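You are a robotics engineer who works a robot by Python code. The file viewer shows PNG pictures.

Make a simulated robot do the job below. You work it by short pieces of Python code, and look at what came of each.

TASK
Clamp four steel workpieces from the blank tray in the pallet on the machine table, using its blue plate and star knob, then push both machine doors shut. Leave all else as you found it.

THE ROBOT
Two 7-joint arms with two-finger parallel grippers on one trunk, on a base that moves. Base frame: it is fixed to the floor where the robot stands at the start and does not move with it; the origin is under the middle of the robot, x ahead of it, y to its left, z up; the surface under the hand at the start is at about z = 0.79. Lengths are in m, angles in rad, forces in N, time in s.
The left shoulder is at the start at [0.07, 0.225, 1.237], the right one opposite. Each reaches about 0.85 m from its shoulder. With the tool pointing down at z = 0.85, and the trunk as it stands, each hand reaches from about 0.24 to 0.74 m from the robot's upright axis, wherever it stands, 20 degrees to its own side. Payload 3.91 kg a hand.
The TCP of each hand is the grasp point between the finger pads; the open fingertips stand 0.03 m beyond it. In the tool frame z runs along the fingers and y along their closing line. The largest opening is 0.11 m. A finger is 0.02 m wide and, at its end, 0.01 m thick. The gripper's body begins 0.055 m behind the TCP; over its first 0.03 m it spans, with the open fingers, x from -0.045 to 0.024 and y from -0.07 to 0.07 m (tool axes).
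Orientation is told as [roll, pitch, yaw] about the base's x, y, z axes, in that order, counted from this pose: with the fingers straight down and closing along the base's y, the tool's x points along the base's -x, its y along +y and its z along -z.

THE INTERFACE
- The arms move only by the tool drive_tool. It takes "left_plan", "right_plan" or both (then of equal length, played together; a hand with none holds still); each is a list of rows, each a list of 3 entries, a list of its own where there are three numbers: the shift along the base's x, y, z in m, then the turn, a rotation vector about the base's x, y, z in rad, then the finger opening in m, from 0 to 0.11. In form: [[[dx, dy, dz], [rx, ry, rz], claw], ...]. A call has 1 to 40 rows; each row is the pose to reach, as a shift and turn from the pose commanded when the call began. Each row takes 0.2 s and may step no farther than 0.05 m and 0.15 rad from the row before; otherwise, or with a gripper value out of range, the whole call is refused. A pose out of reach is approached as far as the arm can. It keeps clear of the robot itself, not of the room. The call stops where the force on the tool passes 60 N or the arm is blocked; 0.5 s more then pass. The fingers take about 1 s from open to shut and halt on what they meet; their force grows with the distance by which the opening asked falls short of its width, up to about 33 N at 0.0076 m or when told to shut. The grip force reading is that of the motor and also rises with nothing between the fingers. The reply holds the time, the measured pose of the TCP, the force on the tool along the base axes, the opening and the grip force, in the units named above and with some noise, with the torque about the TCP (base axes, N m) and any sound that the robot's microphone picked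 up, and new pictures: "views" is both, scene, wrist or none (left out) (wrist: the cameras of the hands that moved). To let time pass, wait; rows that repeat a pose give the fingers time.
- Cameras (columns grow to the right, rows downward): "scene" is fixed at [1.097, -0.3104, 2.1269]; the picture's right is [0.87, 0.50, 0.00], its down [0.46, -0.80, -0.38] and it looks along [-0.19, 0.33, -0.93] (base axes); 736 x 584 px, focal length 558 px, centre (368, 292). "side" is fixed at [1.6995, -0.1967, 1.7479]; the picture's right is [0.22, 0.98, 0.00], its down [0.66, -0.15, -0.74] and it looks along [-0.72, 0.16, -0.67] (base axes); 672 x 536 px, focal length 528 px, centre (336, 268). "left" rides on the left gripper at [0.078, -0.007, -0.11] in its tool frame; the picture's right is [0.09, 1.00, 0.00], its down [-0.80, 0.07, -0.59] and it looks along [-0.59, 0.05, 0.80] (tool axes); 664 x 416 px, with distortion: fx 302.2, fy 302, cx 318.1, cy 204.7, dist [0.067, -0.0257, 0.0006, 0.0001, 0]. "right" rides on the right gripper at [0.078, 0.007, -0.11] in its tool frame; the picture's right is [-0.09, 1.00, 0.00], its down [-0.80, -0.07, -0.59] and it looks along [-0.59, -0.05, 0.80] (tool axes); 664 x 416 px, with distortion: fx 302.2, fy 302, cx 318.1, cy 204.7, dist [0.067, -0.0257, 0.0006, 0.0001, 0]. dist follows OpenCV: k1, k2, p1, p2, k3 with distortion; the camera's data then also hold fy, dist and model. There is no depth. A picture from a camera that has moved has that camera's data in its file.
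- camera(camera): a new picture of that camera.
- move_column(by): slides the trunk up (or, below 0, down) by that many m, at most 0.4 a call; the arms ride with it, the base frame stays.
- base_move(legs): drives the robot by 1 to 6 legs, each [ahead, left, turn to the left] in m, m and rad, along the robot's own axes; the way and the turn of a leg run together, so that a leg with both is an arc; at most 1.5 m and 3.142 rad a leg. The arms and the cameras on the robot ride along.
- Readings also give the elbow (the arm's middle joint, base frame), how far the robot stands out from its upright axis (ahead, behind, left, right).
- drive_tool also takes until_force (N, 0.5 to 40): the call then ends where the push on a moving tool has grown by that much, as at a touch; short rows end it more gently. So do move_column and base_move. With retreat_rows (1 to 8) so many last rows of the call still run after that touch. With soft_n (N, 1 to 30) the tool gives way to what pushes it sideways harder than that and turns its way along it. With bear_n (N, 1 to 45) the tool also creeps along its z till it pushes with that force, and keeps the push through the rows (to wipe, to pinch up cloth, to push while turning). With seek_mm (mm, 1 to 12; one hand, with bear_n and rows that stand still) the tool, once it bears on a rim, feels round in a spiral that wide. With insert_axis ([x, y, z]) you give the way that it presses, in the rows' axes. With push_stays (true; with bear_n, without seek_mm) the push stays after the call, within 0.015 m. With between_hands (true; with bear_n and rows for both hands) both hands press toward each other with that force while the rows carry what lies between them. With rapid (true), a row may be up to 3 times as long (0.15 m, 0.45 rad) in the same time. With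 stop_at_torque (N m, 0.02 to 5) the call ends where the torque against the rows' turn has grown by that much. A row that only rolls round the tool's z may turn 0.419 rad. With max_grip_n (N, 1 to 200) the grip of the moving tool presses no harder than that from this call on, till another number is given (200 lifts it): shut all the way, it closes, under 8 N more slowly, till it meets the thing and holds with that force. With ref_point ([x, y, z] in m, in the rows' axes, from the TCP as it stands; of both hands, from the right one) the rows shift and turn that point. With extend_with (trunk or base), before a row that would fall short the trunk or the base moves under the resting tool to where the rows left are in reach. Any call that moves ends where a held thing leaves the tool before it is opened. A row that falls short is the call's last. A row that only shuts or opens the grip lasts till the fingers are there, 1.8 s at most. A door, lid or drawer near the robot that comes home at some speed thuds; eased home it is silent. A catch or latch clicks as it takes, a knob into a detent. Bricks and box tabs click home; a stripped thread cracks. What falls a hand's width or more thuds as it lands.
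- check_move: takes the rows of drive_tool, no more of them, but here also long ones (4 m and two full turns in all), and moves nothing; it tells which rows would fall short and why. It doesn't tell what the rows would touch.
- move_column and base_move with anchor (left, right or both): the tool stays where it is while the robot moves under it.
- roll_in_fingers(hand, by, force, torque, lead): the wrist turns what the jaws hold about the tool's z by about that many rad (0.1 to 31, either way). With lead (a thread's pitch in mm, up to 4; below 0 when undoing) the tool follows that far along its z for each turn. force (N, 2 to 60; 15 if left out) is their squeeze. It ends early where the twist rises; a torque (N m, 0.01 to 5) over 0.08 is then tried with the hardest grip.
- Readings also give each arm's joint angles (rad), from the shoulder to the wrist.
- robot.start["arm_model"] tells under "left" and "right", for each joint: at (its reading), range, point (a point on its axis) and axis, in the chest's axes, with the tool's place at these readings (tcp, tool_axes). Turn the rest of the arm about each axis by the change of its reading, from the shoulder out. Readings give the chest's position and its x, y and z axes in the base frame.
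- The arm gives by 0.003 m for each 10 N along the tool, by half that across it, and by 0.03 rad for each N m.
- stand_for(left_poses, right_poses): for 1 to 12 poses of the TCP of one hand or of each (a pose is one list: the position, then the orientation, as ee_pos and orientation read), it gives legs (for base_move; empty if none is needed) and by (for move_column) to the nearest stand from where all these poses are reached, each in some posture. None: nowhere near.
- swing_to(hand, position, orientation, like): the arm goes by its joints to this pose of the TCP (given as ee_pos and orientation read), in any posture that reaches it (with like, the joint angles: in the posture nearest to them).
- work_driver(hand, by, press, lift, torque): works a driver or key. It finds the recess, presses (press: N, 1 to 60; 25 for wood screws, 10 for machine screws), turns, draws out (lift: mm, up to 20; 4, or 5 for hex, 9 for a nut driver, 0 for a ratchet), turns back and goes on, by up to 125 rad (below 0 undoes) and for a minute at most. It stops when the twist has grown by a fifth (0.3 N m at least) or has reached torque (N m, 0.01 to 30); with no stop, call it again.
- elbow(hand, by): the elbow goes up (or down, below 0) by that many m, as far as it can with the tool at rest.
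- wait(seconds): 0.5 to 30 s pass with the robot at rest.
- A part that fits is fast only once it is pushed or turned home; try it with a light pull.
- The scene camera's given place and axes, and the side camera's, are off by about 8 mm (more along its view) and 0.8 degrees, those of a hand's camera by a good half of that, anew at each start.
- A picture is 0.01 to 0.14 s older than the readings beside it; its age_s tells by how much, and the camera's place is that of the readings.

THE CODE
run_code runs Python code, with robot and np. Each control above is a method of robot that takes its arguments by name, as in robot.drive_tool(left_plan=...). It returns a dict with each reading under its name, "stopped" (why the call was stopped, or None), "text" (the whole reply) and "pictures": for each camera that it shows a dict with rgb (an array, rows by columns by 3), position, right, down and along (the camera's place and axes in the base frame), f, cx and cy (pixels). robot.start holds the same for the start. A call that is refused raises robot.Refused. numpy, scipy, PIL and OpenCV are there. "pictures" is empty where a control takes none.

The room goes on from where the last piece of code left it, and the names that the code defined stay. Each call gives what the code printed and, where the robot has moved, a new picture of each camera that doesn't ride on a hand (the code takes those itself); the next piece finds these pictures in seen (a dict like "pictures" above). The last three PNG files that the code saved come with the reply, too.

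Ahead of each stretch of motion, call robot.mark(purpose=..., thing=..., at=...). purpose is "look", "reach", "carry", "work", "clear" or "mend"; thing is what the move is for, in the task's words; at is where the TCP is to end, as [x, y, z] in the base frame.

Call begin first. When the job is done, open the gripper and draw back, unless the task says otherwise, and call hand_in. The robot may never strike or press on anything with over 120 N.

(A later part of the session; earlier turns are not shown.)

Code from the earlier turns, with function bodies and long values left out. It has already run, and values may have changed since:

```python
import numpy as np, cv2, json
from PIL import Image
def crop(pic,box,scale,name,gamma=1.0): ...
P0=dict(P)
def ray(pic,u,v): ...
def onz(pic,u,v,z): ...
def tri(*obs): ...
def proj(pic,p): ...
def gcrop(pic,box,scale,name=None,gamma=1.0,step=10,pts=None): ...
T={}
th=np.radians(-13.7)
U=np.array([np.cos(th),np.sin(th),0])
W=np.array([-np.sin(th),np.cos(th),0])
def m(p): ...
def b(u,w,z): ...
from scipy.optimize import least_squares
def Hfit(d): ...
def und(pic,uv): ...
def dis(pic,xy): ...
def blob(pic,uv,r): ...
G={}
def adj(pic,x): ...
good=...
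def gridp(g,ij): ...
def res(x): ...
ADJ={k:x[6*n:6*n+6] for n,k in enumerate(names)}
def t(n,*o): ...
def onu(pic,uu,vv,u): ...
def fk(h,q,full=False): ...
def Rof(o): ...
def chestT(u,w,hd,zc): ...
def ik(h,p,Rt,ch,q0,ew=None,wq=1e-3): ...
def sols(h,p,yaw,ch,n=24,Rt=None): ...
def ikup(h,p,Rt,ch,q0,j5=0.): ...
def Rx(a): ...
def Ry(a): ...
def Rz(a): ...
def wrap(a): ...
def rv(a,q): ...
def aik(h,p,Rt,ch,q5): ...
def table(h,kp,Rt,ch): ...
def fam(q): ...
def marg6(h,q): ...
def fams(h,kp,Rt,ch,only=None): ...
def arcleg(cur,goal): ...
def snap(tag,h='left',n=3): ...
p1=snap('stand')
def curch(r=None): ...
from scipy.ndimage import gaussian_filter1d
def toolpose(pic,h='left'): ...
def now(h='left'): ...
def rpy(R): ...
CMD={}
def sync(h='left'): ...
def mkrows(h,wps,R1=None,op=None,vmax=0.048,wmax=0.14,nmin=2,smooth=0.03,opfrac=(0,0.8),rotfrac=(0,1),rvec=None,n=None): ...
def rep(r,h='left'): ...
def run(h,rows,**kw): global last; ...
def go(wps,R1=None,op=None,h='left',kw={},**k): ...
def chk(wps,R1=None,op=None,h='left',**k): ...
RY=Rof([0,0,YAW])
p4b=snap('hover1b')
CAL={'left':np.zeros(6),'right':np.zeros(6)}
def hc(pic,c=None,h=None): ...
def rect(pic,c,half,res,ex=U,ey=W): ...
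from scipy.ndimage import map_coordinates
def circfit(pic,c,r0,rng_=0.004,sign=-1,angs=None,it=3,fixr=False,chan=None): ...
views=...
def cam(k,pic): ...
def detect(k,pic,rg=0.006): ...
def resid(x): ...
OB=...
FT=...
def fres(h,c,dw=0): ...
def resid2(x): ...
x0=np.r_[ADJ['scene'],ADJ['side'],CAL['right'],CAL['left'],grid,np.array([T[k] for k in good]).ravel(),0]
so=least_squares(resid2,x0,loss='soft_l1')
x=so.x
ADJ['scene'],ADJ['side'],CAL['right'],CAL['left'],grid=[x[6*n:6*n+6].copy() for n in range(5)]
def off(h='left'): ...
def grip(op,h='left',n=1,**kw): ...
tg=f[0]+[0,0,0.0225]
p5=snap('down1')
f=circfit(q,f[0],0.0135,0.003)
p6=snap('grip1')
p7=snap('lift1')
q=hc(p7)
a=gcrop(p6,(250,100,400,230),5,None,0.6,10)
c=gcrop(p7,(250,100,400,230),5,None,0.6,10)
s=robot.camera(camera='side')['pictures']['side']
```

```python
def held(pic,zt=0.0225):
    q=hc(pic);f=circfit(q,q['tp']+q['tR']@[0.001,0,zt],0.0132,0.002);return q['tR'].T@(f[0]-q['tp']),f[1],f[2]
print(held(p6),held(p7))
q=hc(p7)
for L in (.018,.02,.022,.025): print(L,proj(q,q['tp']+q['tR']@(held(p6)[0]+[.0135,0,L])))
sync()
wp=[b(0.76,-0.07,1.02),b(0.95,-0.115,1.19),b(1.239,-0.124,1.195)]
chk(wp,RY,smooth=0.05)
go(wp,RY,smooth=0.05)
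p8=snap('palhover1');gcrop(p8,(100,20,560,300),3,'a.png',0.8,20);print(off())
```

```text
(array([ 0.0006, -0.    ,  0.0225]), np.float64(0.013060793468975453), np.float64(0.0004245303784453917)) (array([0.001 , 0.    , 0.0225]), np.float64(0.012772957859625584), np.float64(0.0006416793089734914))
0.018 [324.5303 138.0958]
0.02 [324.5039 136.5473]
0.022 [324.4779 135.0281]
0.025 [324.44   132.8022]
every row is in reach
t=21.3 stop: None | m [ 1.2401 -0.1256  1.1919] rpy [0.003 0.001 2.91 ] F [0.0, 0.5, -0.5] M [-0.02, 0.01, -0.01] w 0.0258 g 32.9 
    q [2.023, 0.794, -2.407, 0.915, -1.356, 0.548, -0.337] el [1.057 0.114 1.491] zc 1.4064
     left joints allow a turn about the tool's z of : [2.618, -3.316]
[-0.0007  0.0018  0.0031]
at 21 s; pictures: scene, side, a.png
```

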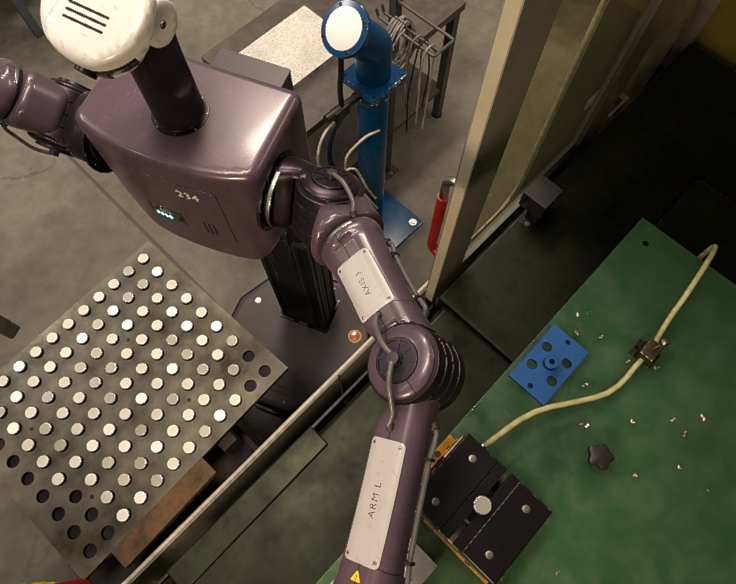

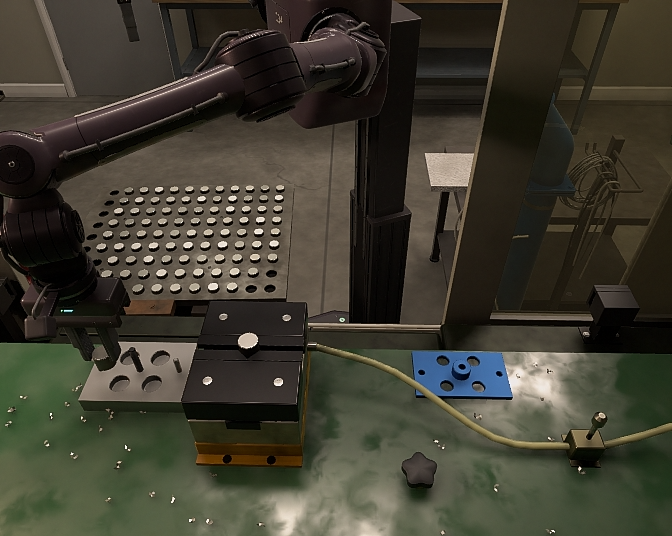

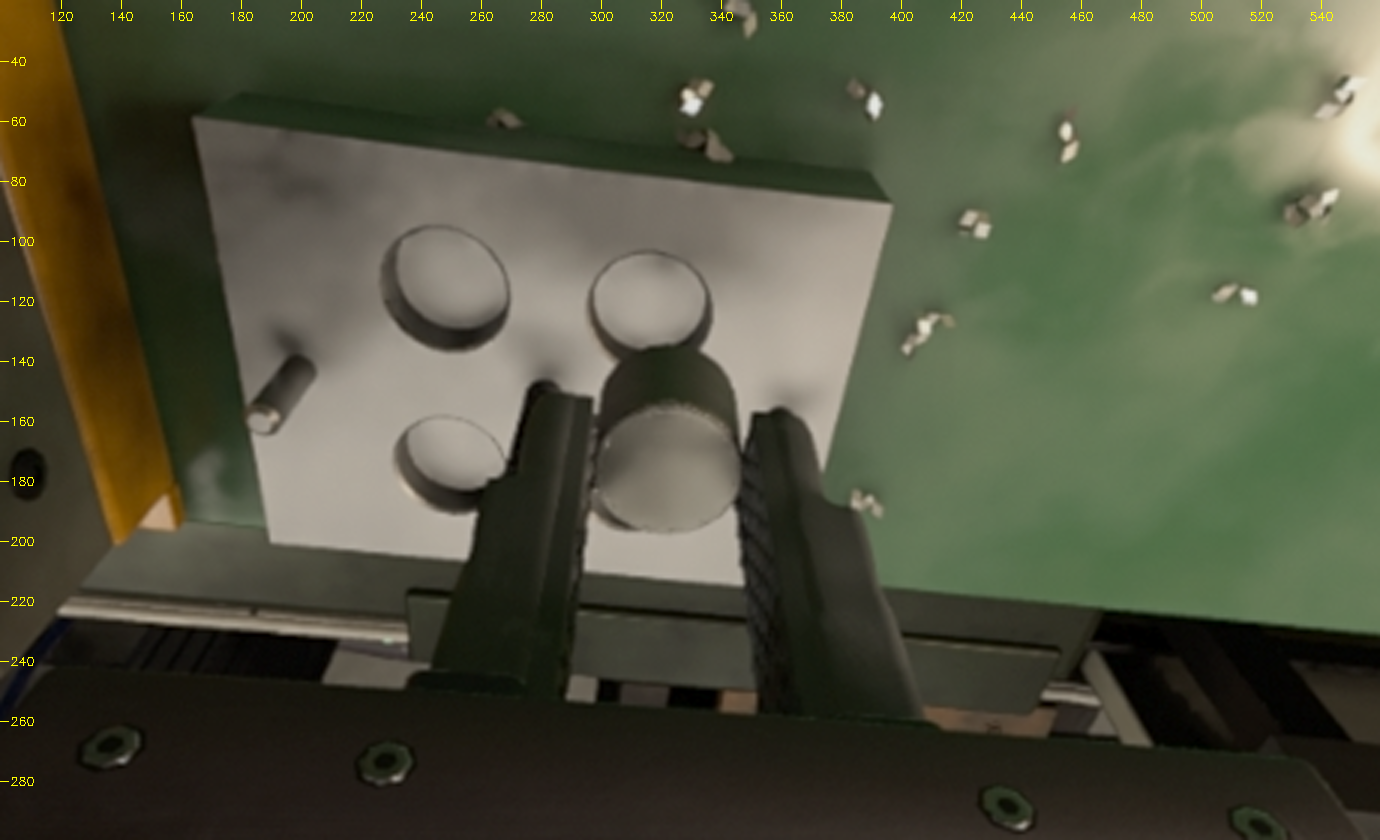

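```python
q=hc(p8);q1=hc(p1);sc=adj(P0['scene'],ADJ['scene']);sd=adj(P0['side'],ADJ['side'])
t('fl',(q,163.3,58),(q1,604,74.5));t('fr',(q,396.7,87),(q1,516.5,157));t('nl',(q,189.3,200),(q1,551.5,33.5))
t('fl',(q,163.3,58),(sc,437,565.3));t('fr',(q,396.7,87),(sd,77.5,399.7));t('nl',(q,189.3,200),(sc,389,515.8))
t('pinL',(q,186.5,159),(q1,581.5,69));t('pinL',(q,186.5,159),(sd,175.5,359.5))
for z in (1.093,1.097,1.101):
    cs=[m(onz(q,*a,z)) for a in [(163.3,58),(396.7,87),(189.3,200)]];print(z,cs,np.linalg.norm(cs[0]-cs[1]),np.linalg.norm(cs[0]-cs[2]),(cs[1]+cs[2])/2)
def showrect(q,c,half,res,circs=(),gamma=0.8):
    im,a=rect(q,c,half,res,-W,-U);im=np.ascontiguousarray((255*(im/255.)**gamma).astype(np.uint8));n=len(a)//2
    for cc,r_ in circs:
        d=np.array(cc)-c;cv2.circle(im,(int(16*(n-d@W/res)),int(16*(n-d@U/res))),int(16*r_/res),(255,0,0),1,cv2.LINE_AA,4)
    return im
PC=b(1.2156,-0.0996,1.097)
pk=[PC+b(su*.024,sw*.024,0) for su,sw in((1,-1),(1,1),(-1,-1),(-1,1))]
Image.fromarray(showrect(q,PC,0.09,0.00015,[(p,0.015) for p in pk])).save('a.png')
```

```text
fl [ 1.271  -0.0239  1.0944] [0.001 0.001]
fr [ 1.2692 -0.173   1.0937] [0.0002 0.0002]
nl [ 1.1611 -0.0221  1.0943] [0.0008 0.0008]
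fl [ 1.272  -0.0254  1.0992] [0.0005 0.0005]
fr [ 1.272  -0.1716  1.1019] [0.0012 0.0012]
nl [ 1.1623 -0.023   1.0964] [0.0009 0.0009]
pinL [ 1.2157 -0.0374  1.1204] [0.0008 0.0008]
pinL [ 1.2186 -0.0388  1.1259] [0.0002 0.0002]
1.093 [array([ 1.2708, -0.0222,  1.093 ]), array([ 1.2691, -0.173 ,  1.093 ]), array([ 1.16  , -0.0207,  1.093 ])] 0.15076199075115998 0.11080427157935531 [ 1.2146 -0.0968  1.093 ]
1.097 [array([ 1.2718, -0.024 ,  1.097 ]), array([ 1.2701, -0.1719,  1.097 ]), array([ 1.1631, -0.0225,  1.097 ])] 0.14790512742392653 0.10870458678215507 [ 1.2166 -0.0972  1.097 ]
1.101 [array([ 1.2728, -0.0258,  1.101 ]), array([ 1.2711, -0.1708,  1.101 ]), array([ 1.1662, -0.0243,  1.101 ])] 0.1450482640966929 0.10660490198495484 [ 1.2186 -0.0976  1.101 ]
at 21 s; pictures: a.png
```

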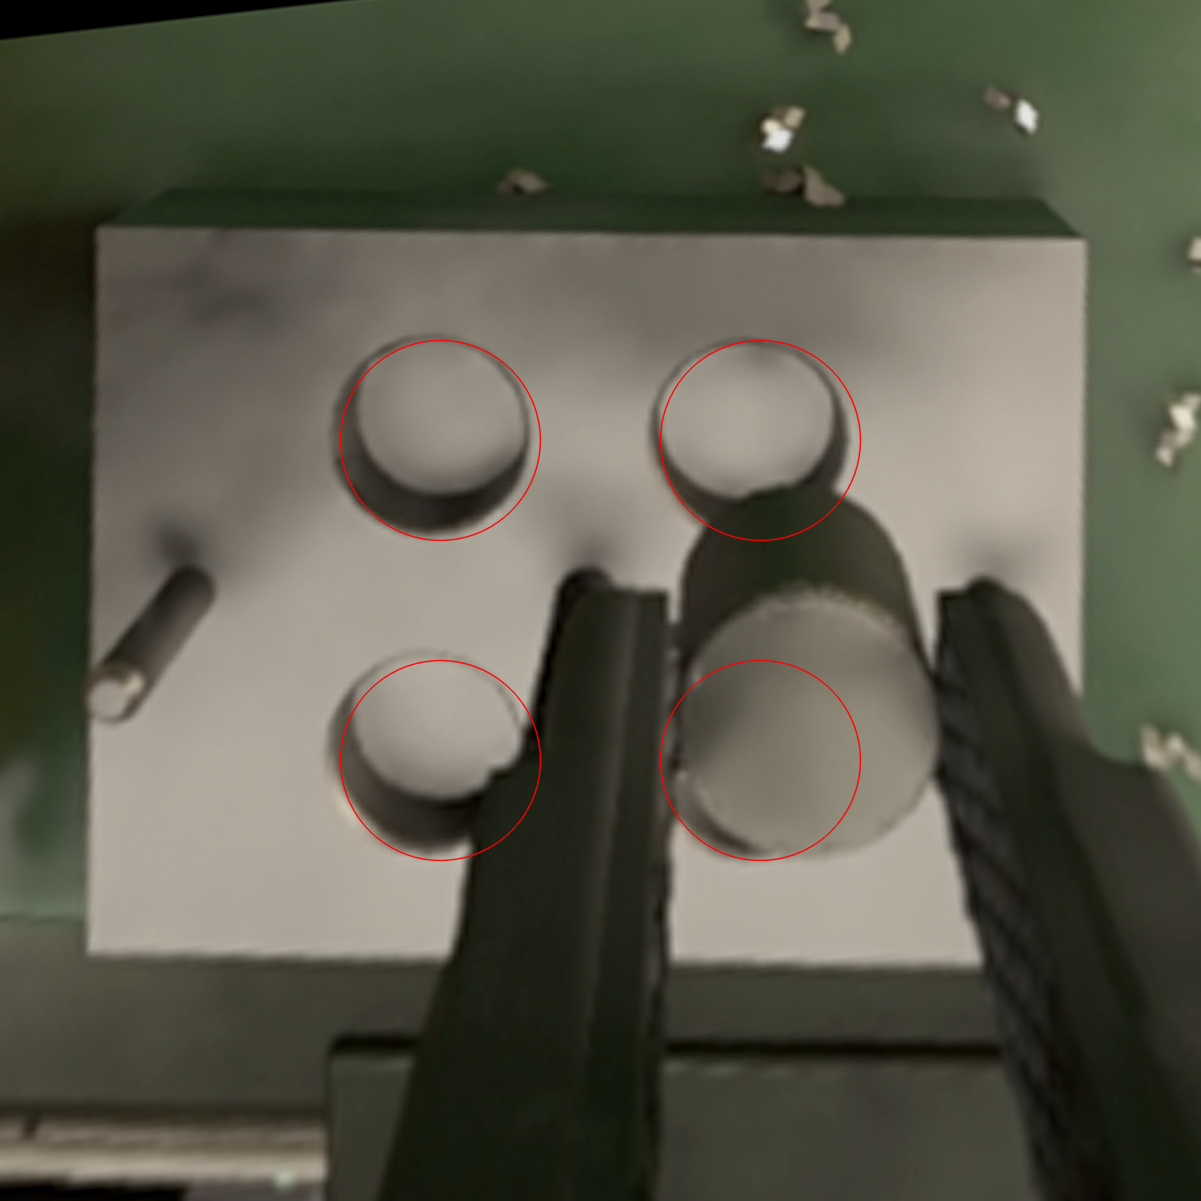

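```python
ZP=1.094;thp=th-np.radians(0.7);Up=np.array([np.cos(thp),np.sin(thp),0]);Wp=np.array([-np.sin(thp),np.cos(thp),0])
PC=b(1.2152,-0.0977,ZP)
def pocket(su,sw): return PC+su*.024*Up+sw*.024*Wp
print(m(pocket(1,-1)))
tg=pocket(1,-1)-0.0008*U+[0,0,0.052]
go([tg+off()],vmax=0.016)
p9=snap('pre1');q=hc(p9);print('err',m(q['tp']-tg))
def overlay(q,box=(170,60,470,250),scale=4,name='a.png',extra=[]):
    an=np.linspace(0,2*np.pi,40);ci=np.c_[np.cos(an),np.sin(an),0*an]
    pts=[pocket(a,c)+.0149*ci for a in(1,-1) for c in(1,-1)]+[np.array([PC+a*.055*Up+c*.075*Wp for a in(1,-1) for c in np.linspace(-1,1,21)]),np.array([PC+a*.055*Up+c*.075*Wp for c in(1,-1) for a in np.linspace(-1,1,15)])]+extra
    return gcrop(q,box,scale,name,0.7,10,proj(q,np.vstack(pts)))
_=overlay(q,(110,60,470,260))
```

```text
[ 1.2389 -0.122   1.094 ]
t=23.2 stop: None | m [ 1.2394 -0.1212  1.1478] rpy [0.003 0.001 2.909] F [0.1, -0.8, -0.7] M [0.04, 0.01, -0.01] w 0.0258 g 33.1 
    q [1.939, 0.834, -2.368, 0.955, -1.271, 0.494, -0.286] el [1.067 0.116 1.471] zc 1.4064
     left joints allow a turn about the tool's z of : [2.793, -3.316]
err [0.0013 0.0008 0.0018]
at 23 s; pictures: scene, side, a.png
```

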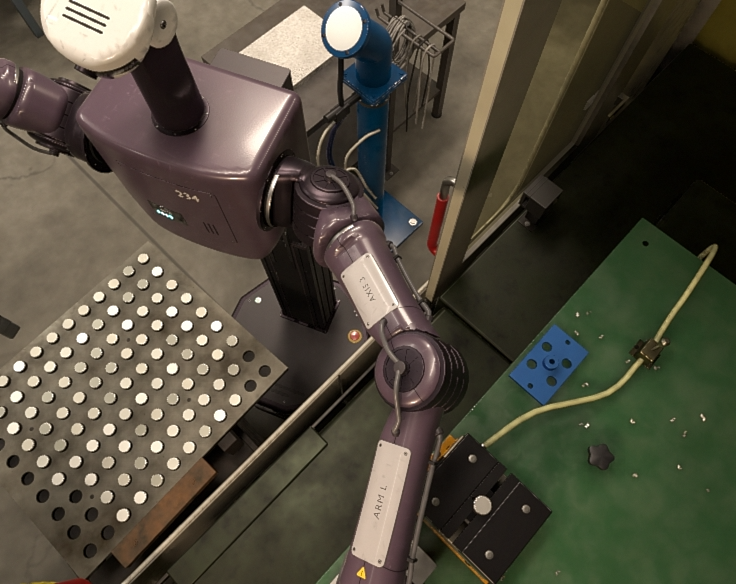

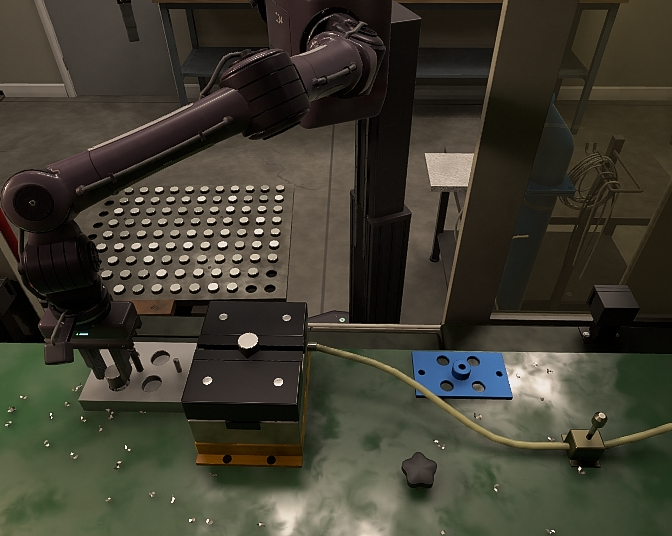

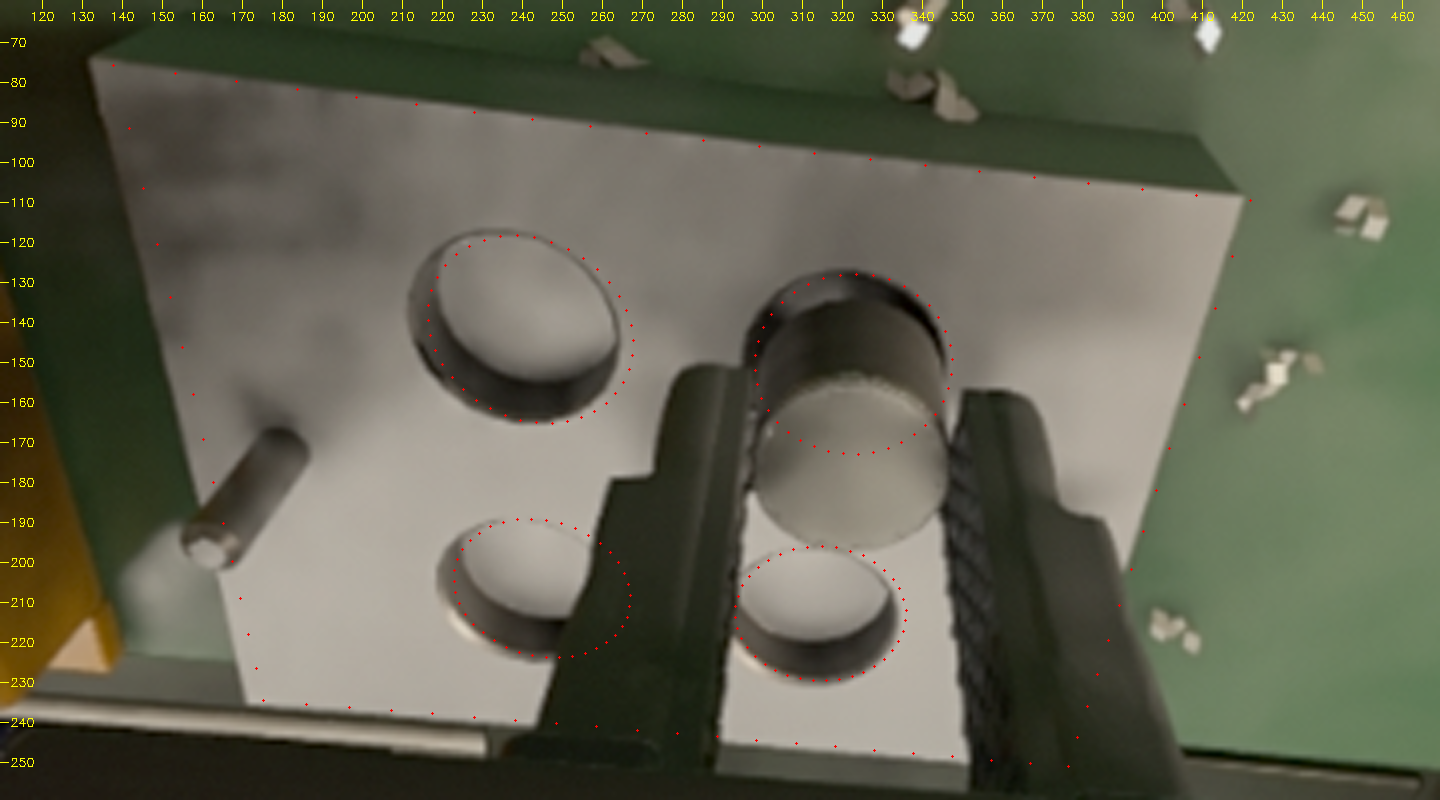

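```python
def handmask(w=0.026):
    M=np.zeros((416,664),np.uint8);d=int((w-0.026)*1000)
    cv2.fillPoly(M,[np.array([(300,130),(345,130),(352,152),(374+d,153),(378+d,184),(392+d,186),(412+d,255),(664,265),(664,416),(0,416),(0,235),(232-d,240),(258-d,174),(270-d,172),(275-d,146),(295,146)])],1);return M
def palfit(q,PC0,th0,filled=(),zs=0.002,mask=None,show=False):
    g=q['rgb'].astype(float)@[.6,.1,.3];M=handmask(q['w']) if mask is None else mask
    pts=[];nr=[];sg=[]
    for s_ in(1,-1):
        for c in np.linspace(-.07,.07,29): pts.append((s_*.055,c));nr.append((s_,0));sg.append(-1)
        for c in np.linspace(-.05,.05,21):
            if not -0.025<c<0.008: pts.append((c,s_*.075));nr.append((0,s_));sg.append(-1)
    for a in(1,-1):
        for c in(1,-1):
            for an in np.linspace(-np.pi,np.pi,32,endpoint=False):
                if (a,c) in filled and abs(an)>1.0: continue
                pts.append((a*.024+.015*np.cos(an),c*.024+.015*np.sin(an)));nr.append((np.cos(an),np.sin(an)));sg.append(1)
    pts,nr,sg=map(np.array,(pts,nr,sg));x=np.r_[PC0,th0]
    def W_(x,p): 
        c,s=np.cos(x[3]),np.sin(x[3]);return np.stack([x[0]+c*p[...,0]-s*p[...,1],x[1]+s*p[...,0]+c*p[...,1],x[2]+0*p[...,0]],-1)
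    for rg in(.004,.002,.001):
        tt=np.linspace(-rg,rg,41);uv=proj(q,W_(x,pts[:,None]+nr[:,None]*tt[None,:,None]).reshape(-1,3))
        ok=(map_coordinates(M,[uv[:,1],uv[:,0]],order=0,cval=1).reshape(len(pts),-1).max(1)==0)
        v=map_coordinates(g,[uv[:,1],uv[:,0]],order=3).reshape(len(pts),-1)
        dv=gaussian_filter1d(v,0.0003/(rg/20),axis=1,order=1,mode='nearest')*sg[:,None]/(rg/20)*1e-3
        ok&=dv.max(1)>8;e=uv.reshape(len(pts),-1,2)[np.arange(len(pts)),dv.argmax(1)][ok]
        n_=und(q,e);D=q['along']+n_[:,:1]*q['right']+n_[:,1:]*q['down']
        def f(y):
            E=q['position']+D*((y[2]-q['position'][2])/D[:,2:]);N=W_(np.r_[0,0,0,y[3]],nr[ok])
            return np.r_[((E-W_(y,pts[ok]))*N).sum(1),(y[2]-PC0[2])/zs*2e-4]
        s=least_squares(f,x,loss='soft_l1',f_scale=2e-4,x_scale=1e-3);x=s.x
    print('palfit',m(x[:3]),'th %.2f'%np.degrees(x[3]),'n',ok.sum(),'res %.2f mm'%(1e3*np.percentile(abs(s.fun),80)))
    return x
def setpal(x):
    global PC,thp,Up,Wp
    PC=x[:3].copy();thp=x[3];Up=np.array([np.cos(thp),np.sin(thp),0]);Wp=np.array([-np.sin(thp),np.cos(thp),0])
p9b=snap('pre1b')
for p_ in (p8,p9,p9b): x=palfit(hc(p_),PC,thp);print(m(hc(p_)['tp']))
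setpal(x);q=hc(p9b)
print('pocket in tool',q['tR'].T@(pocket(1,-1)-q['tp']))
an=np.linspace(0,2*np.pi,30);ci=np.c_[np.cos(an),np.sin(an),0*an]
_=overlay(q,(200,90,430,250),6,extra=[q['tp']+q['tR']@[.0007,0,.0225]+.0135*ci])
```

```text
palfit [ 1.2152 -0.0974  1.0948] th -14.36 n 134 res 0.41 mm
[ 1.2401 -0.1256  1.1919]
palfit [ 1.2164 -0.0959  1.0961] th -14.42 n 104 res 0.32 mm
[ 1.2394 -0.1212  1.1478]
palfit [ 1.2164 -0.0959  1.0961] th -14.41 n 103 res 0.31 mm
[ 1.2394 -0.1212  1.1478]
pocket in tool [ 0.0006 -0.0012  0.0517]
at 23 s; pictures: a.png
```

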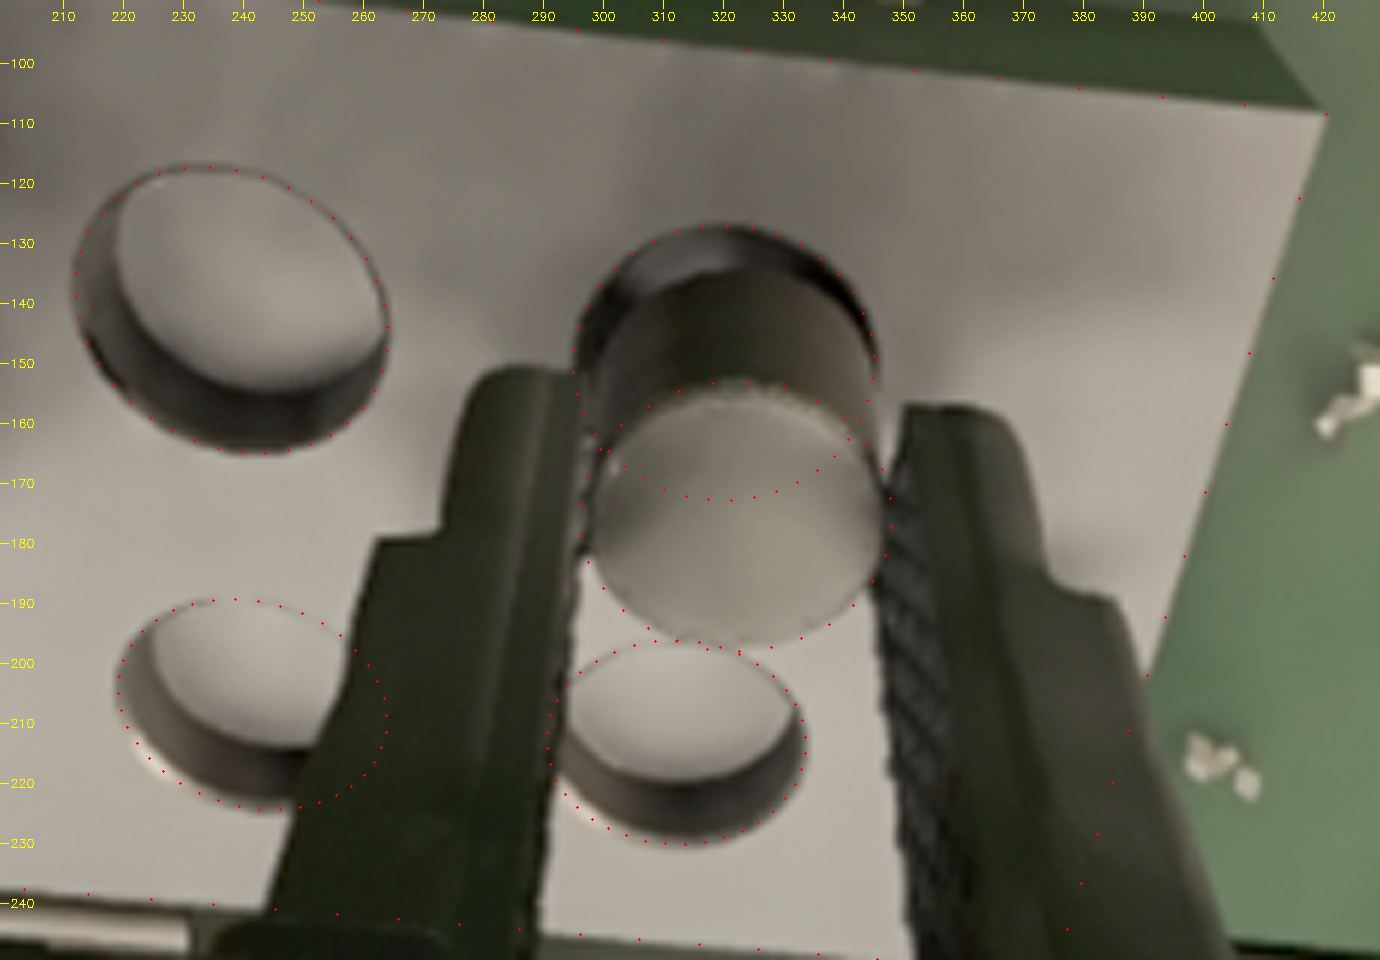

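```python
d=q['tR']@(q['tR'].T@(pocket(1,-1)-q['tp'])-[.0008,0,0]);d[2]=0
PCC=PC-q['tp']+CMD['left'][0]  # pallet centre in commanded coordinates
print(m(PCC))
rows=[[[d[0],d[1],-z],[0,0,0],0.0] for z in(.002,.006,.010,.014,.017,.020)]
c0=CMD['left'][0].copy()
r=run('left',rows,until_force=5);print(r['text'][:400])
p10=snap('in1');q=hc(p10);x=palfit(q,PC,thp,filled=[(1,-1)]);setpal(x);print('pocket in tool',q['tR'].T@(pocket(1,-1)-q['tp']))
_=overlay(q,(200,90,430,250),6)
```

```text
[ 1.2139 -0.0951  1.0975]
t=24.4 stop: stopped in row 4 (left hand): the force on the tool changed by as much as was asked; the commanded pose now lies on the row's line, as far along as the tool got | m [ 1.2386 -0.1212  1.1429] rpy [0.002 0.001 2.908] F [0.7, 0.0, -1.4] M [-0.07, -0.08, 0.01] w 0.0258 g 32.6 
    q [1.93, 0.836, -2.363, 0.958, -1.265, 0.485, -0.281] el [1.066 0.12  1.472] zc 1.4064
     left joints allow a turn about the tool's z of : [2.793, -3.316]
     stopped in row 4 (left hand) : the force on the tool changed by as much as was asked; the commanded pose now lies on the row's line, as far along as the tool got
time_s: 24.4
left_ee_pos: [1.1731, -0.4107, 1.1442]
left_orientation: [0.0, 0.004, 2.907]
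left_force: [0.7, 0.0, -1.4]
left_moment: [-0.07, -0.08, 0.01]
left_width: 0.0258
left_grasp_force: 32.6
left_joint angles: [1.93, 0.836, -2.363, 0.958, -1.265, 0.485, -0.281]
left_elbow: [1.0641, -0.1362, 1.4719]
right_ee_pos: [0.4734, -0.3622, 1.4027]
right_orientation: [-0.001, 0.001, -1.419]
right_force: 
palfit [ 1.2154 -0.0966  1.0948] th -14.49 n 97 res 0.33 mm
pocket in tool [ 0.0004 -0.0004  0.0482]
at 25 s; pictures: scene, side, a.png
```

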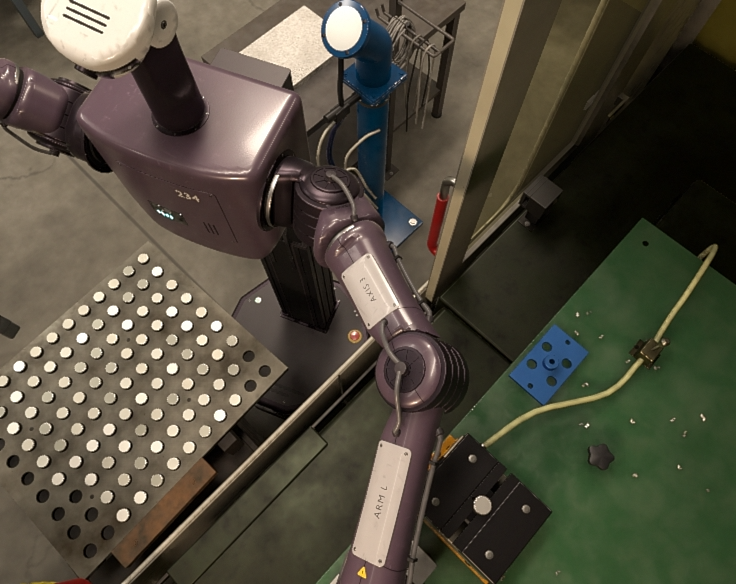

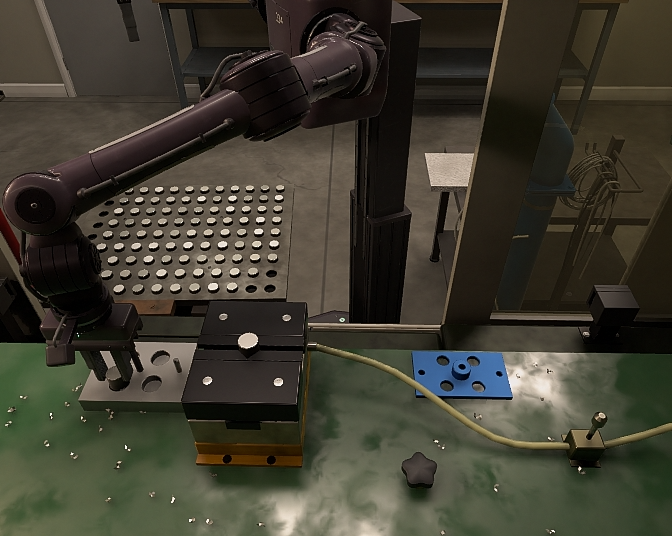

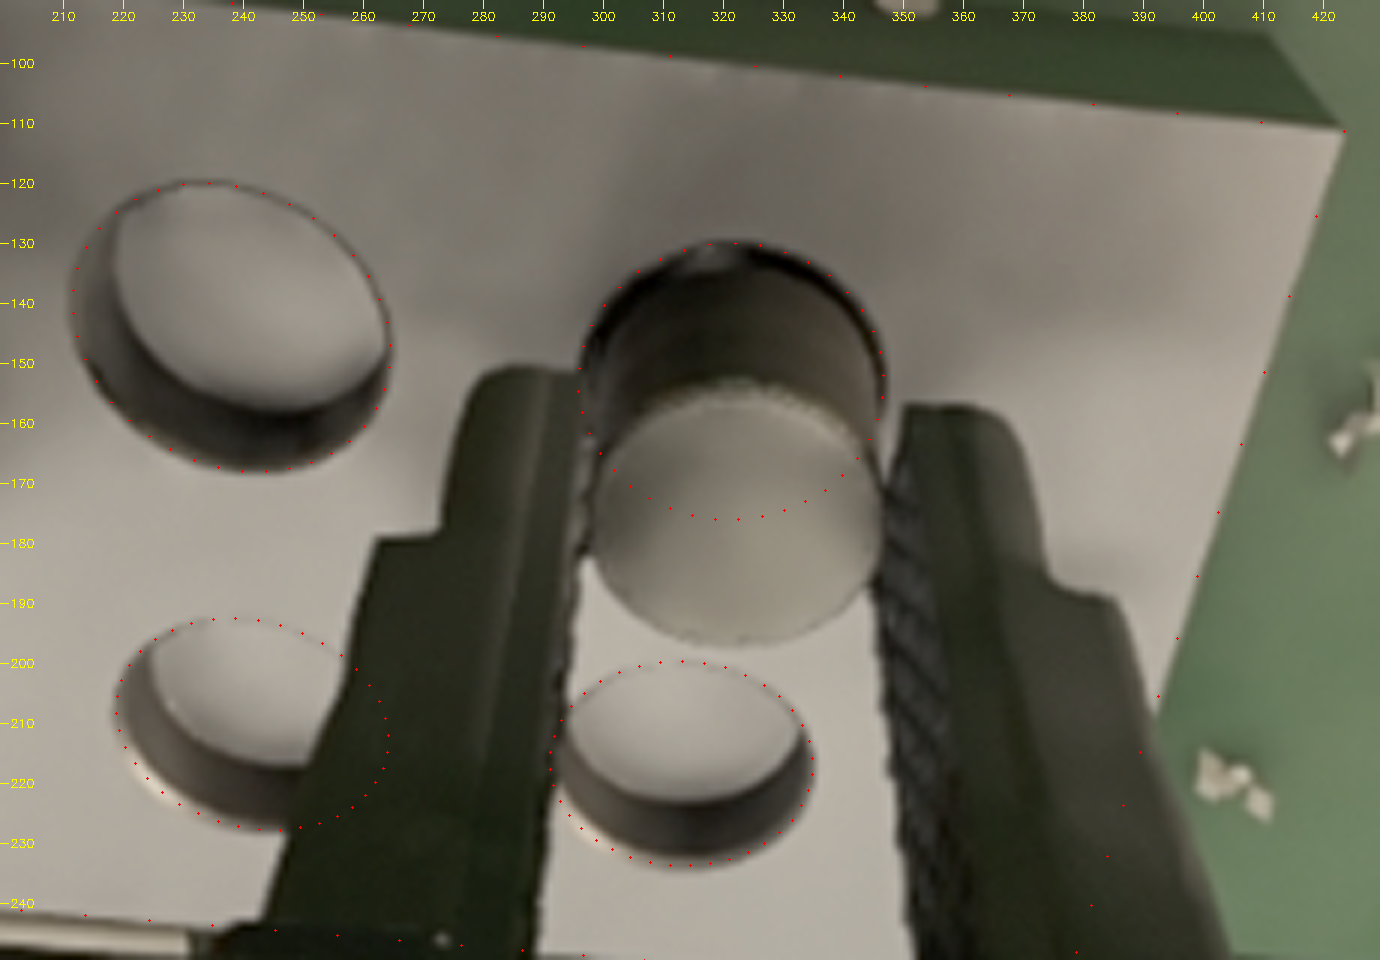

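```python
def fsnap(k,n=4):
    rs=[robot.camera(camera=k)['pictures'][k] for _ in range(n)];p=dict(rs[0]);p['rgb']=np.mean([x['rgb'] for x in rs],0).round().astype(np.uint8);return adj(p,ADJ[k])
s=fsnap('side');gcrop(s,(60,320,190,415),10,'a.png',0.5)
p10=snap('in1b',n=6);gcrop(p10,(285,120,360,205),14,'b.png',0.45,5)
q=hc(p10)
for dz in (0.008,0.01,0.012):
    c=pocket(1,1)-[0,0,dz];f=circfit(q,c,0.0145,0.002,-1,angs=np.linspace(1.2,3.8,30));print(dz,m(f[0]-c),f[1:3])
```

```text
0.008 [ 0.0017 -0.0006  0.    ] (np.float64(0.01361611378341567), np.float64(0.0001528375367708442))
0.01 [ 0.0007 -0.0001  0.    ] (np.float64(0.01378482271936987), np.float64(0.0001235563036832291))
0.012 [-0.0002  0.0003  0.    ] (np.float64(0.013959402123109062), np.float64(0.00012779715009721224))
at 29 s; pictures: a.png, b.png
```

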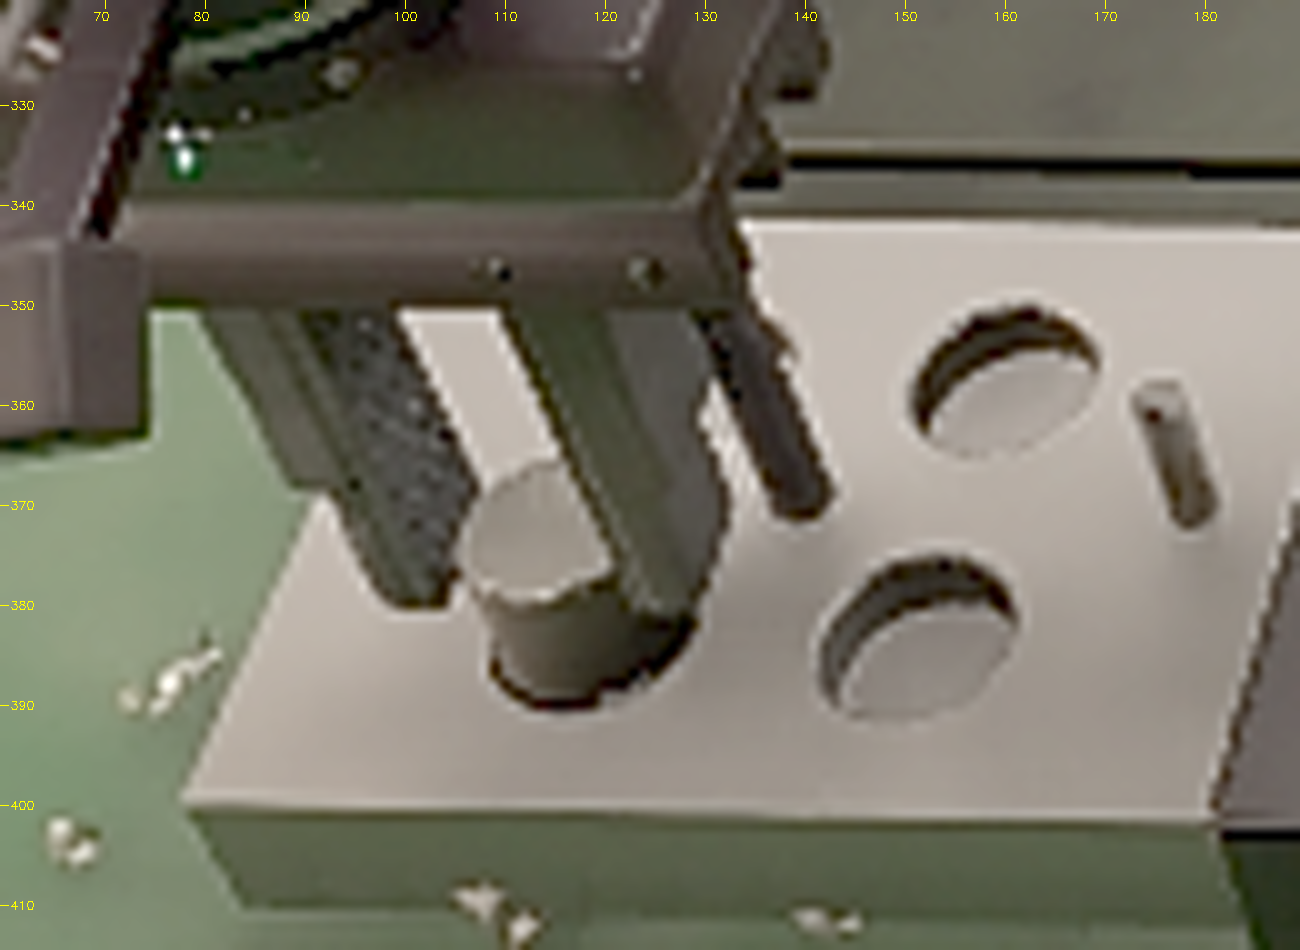

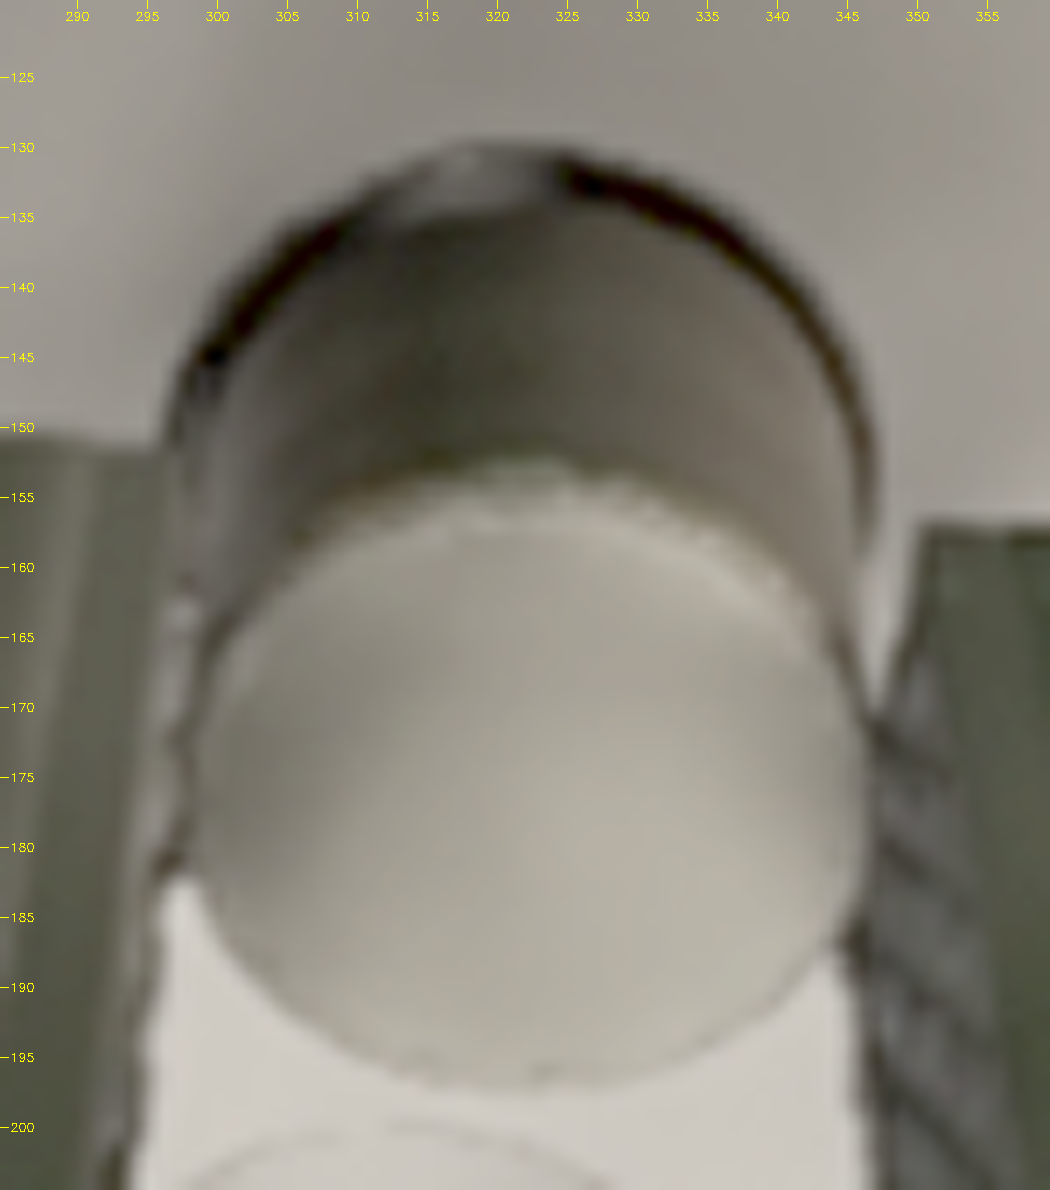

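```python
robot.mark(purpose='carry',thing='first steel workpiece into its pallet pocket',at=(CMD['left'][0]-[0,0,.012]).tolist())
d=q['tR']@[-.0002,-.0005,0]
r=run('left',[[[d[0],d[1],-z],[0,0,0],0.0] for z in(0,.003,.006,.009,.012,.015,.018)],until_force=12)
def pstate(su,sw,filled,tag='x',n=2):
    global q
    q=hc(snap(tag,n=n));x=palfit(q,PC,thp,filled=filled);setpal(x);e=q['tR'].T@(pocket(su,sw)-q['tp']);print('pocket in tool',e);return e
e=pstate(1,-1,[(1,-1)])
if e[2]>0.041:
    r=run('left',[[[0,0,0],[0,0,0],0.0]]*2,bear_n=9,seek_mm=2);print(r['text'][:300]);e=pstate(1,-1,[(1,-1)])
_=overlay(q,(200,90,430,250),6)
```

```text
t=31.5 stop: stopped in row 7 (left hand): the force on the tool changed by as much as was asked; the commanded pose now lies on the row's line, as far along as the tool got | m [ 1.2387 -0.1211  1.1332] rpy [0.005 0.006 2.908] F [2.5, -2.0, 1.7] M [-0.03, -0.05, 0.01] w 0.0258 g 33.0 
    q [1.908, 0.846, -2.351, 0.967, -1.243, 0.466, -0.269] el [1.07  0.119 1.462] zc 1.4063
     left joints allow a turn about the tool's z of : [2.793, -3.316]
     stopped in row 7 (left hand) : the force on the tool changed by as much as was asked; the commanded pose now lies on the row's line, as far along as the tool got
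palfit [ 1.2158 -0.0964  1.0959] th -14.57 n 97 res 0.34 mm
pocket in tool [ 0.0005 -0.0005  0.0372]
at 32 s; pictures: scene, side, a.png
```

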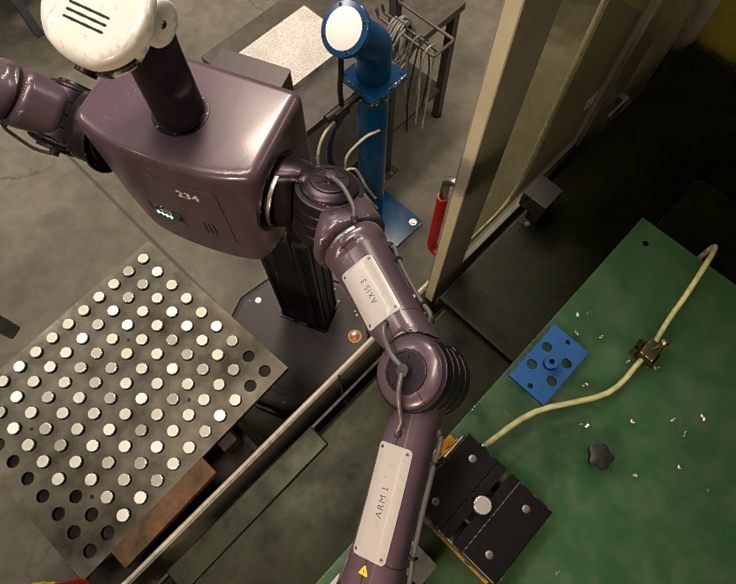

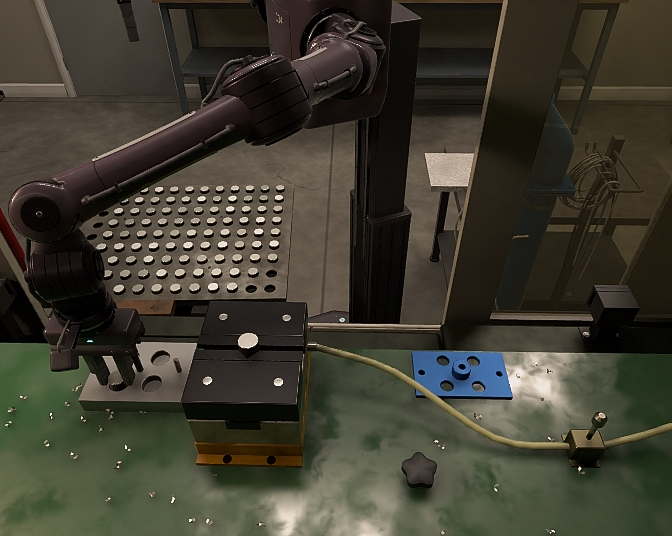

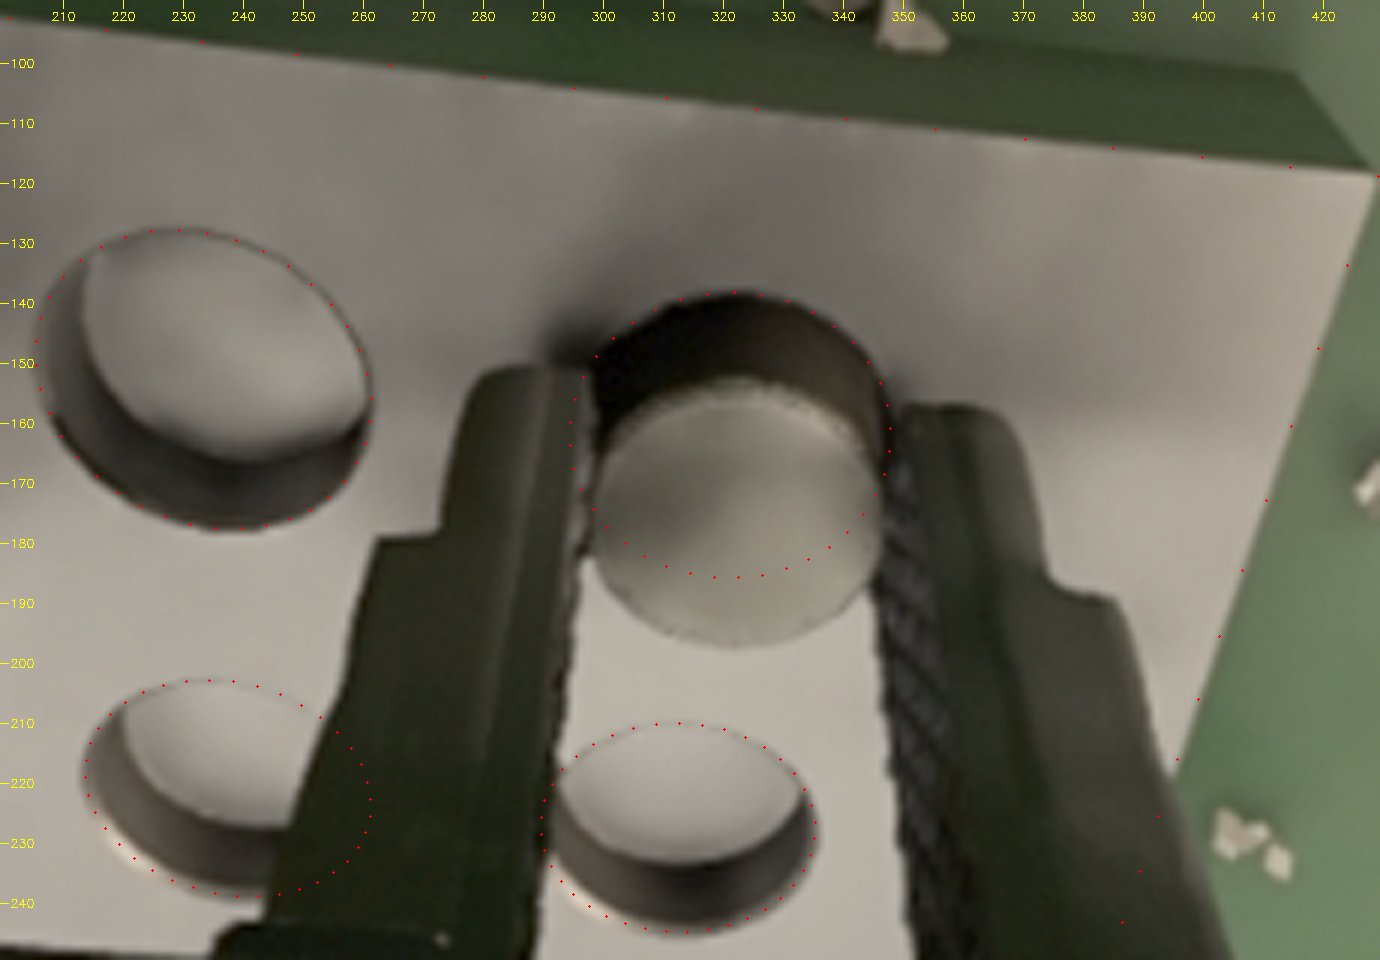

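```python
def release_and_fetch(j,name):
    c=CMD['left'][0].copy();w=gridp(grid,(8,j))[0]
    robot.mark(purpose='clear',thing='steel workpiece in the pallet',at=(c+[0,0,.075]).tolist())
    grip(0.037)
    robot.mark(purpose='reach',thing=name+' steel workpiece in the blank tray',at=(w+[0,0,.0225]).tolist())
    mw=m(w)
    r=go([c+[0,0,.08],b(1.08,(m(c)[1]+mw[1])/2,1.205),b(0.95,mw[1],1.17),b(0.82,mw[1],1.08),b(mw[0]+.015,mw[1],0.97),w+[0,0,.048]],RY,0.038,smooth=0.015)
    assert r['stopped'] is None
    return aim(j)
def aim(j):
    global q
    q=hc(snap('hov',n=2));w=gridp(grid,(8,j))[0];f=circfit(q,w,0.0132,0.004)
    d=f[0]-q['tp'];print('piece rel',m(d),f[1:3],'vs grid',m(f[0]-w),'cmd-meas',m(CMD['left'][0]-q['tp']))
    gcrop(q,(200,70,460,270),4,'a.png',0.6,10,proj(q,f[3]));return d,f
d,f=release_and_fetch(2,'second')
s=fsnap('side',2);gcrop(s,(60,320,200,415),8,'b.png',0.7)
```

```text
t=33.1 stop: None | m [ 1.2376 -0.1218  1.1319] rpy [ 0.001 -0.002  2.91 ] F [0.3, 0.0, 0.4] M [0.01, 0.0, 0.0] w 0.0369 g 0.0 
    q [1.904, 0.843, -2.349, 0.963, -1.248, 0.476, -0.272] el [1.07  0.119 1.462] zc 1.4064
     left_mean force : [0.8, -0.51, 0.35]
     right_mean force : [-0.11, -0.01, 0.04]
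     left joints allow a turn about the tool's z of : [2.793, -3.316]
t=37.8 stop: None | m [ 0.728  -0.0781  0.8464] rpy [ 0.003 -0.005  2.903] F [0.2, 0.6, -1.0] M [0.02, 0.03, -0.01] w 0.0369 g 0.1 
    q [1.213, 0.225, -2.215, 1.581, -0.84, -0.356, 0.946] el [ 0.944 -0.009  1.293] zc 1.4081
     left joints allow a turn about the tool's z of : [4.189, -5.411]
piece rel [ 0.0017  0.     -0.0463] (np.float64(0.013183579733058462), np.float64(0.0002981180231586656)) vs grid [0.0012 0.0004 0.    ] cmd-meas [ 0.0006 -0.0004  0.0017]
at 38 s; pictures: scene, side, a.png, b.png
```

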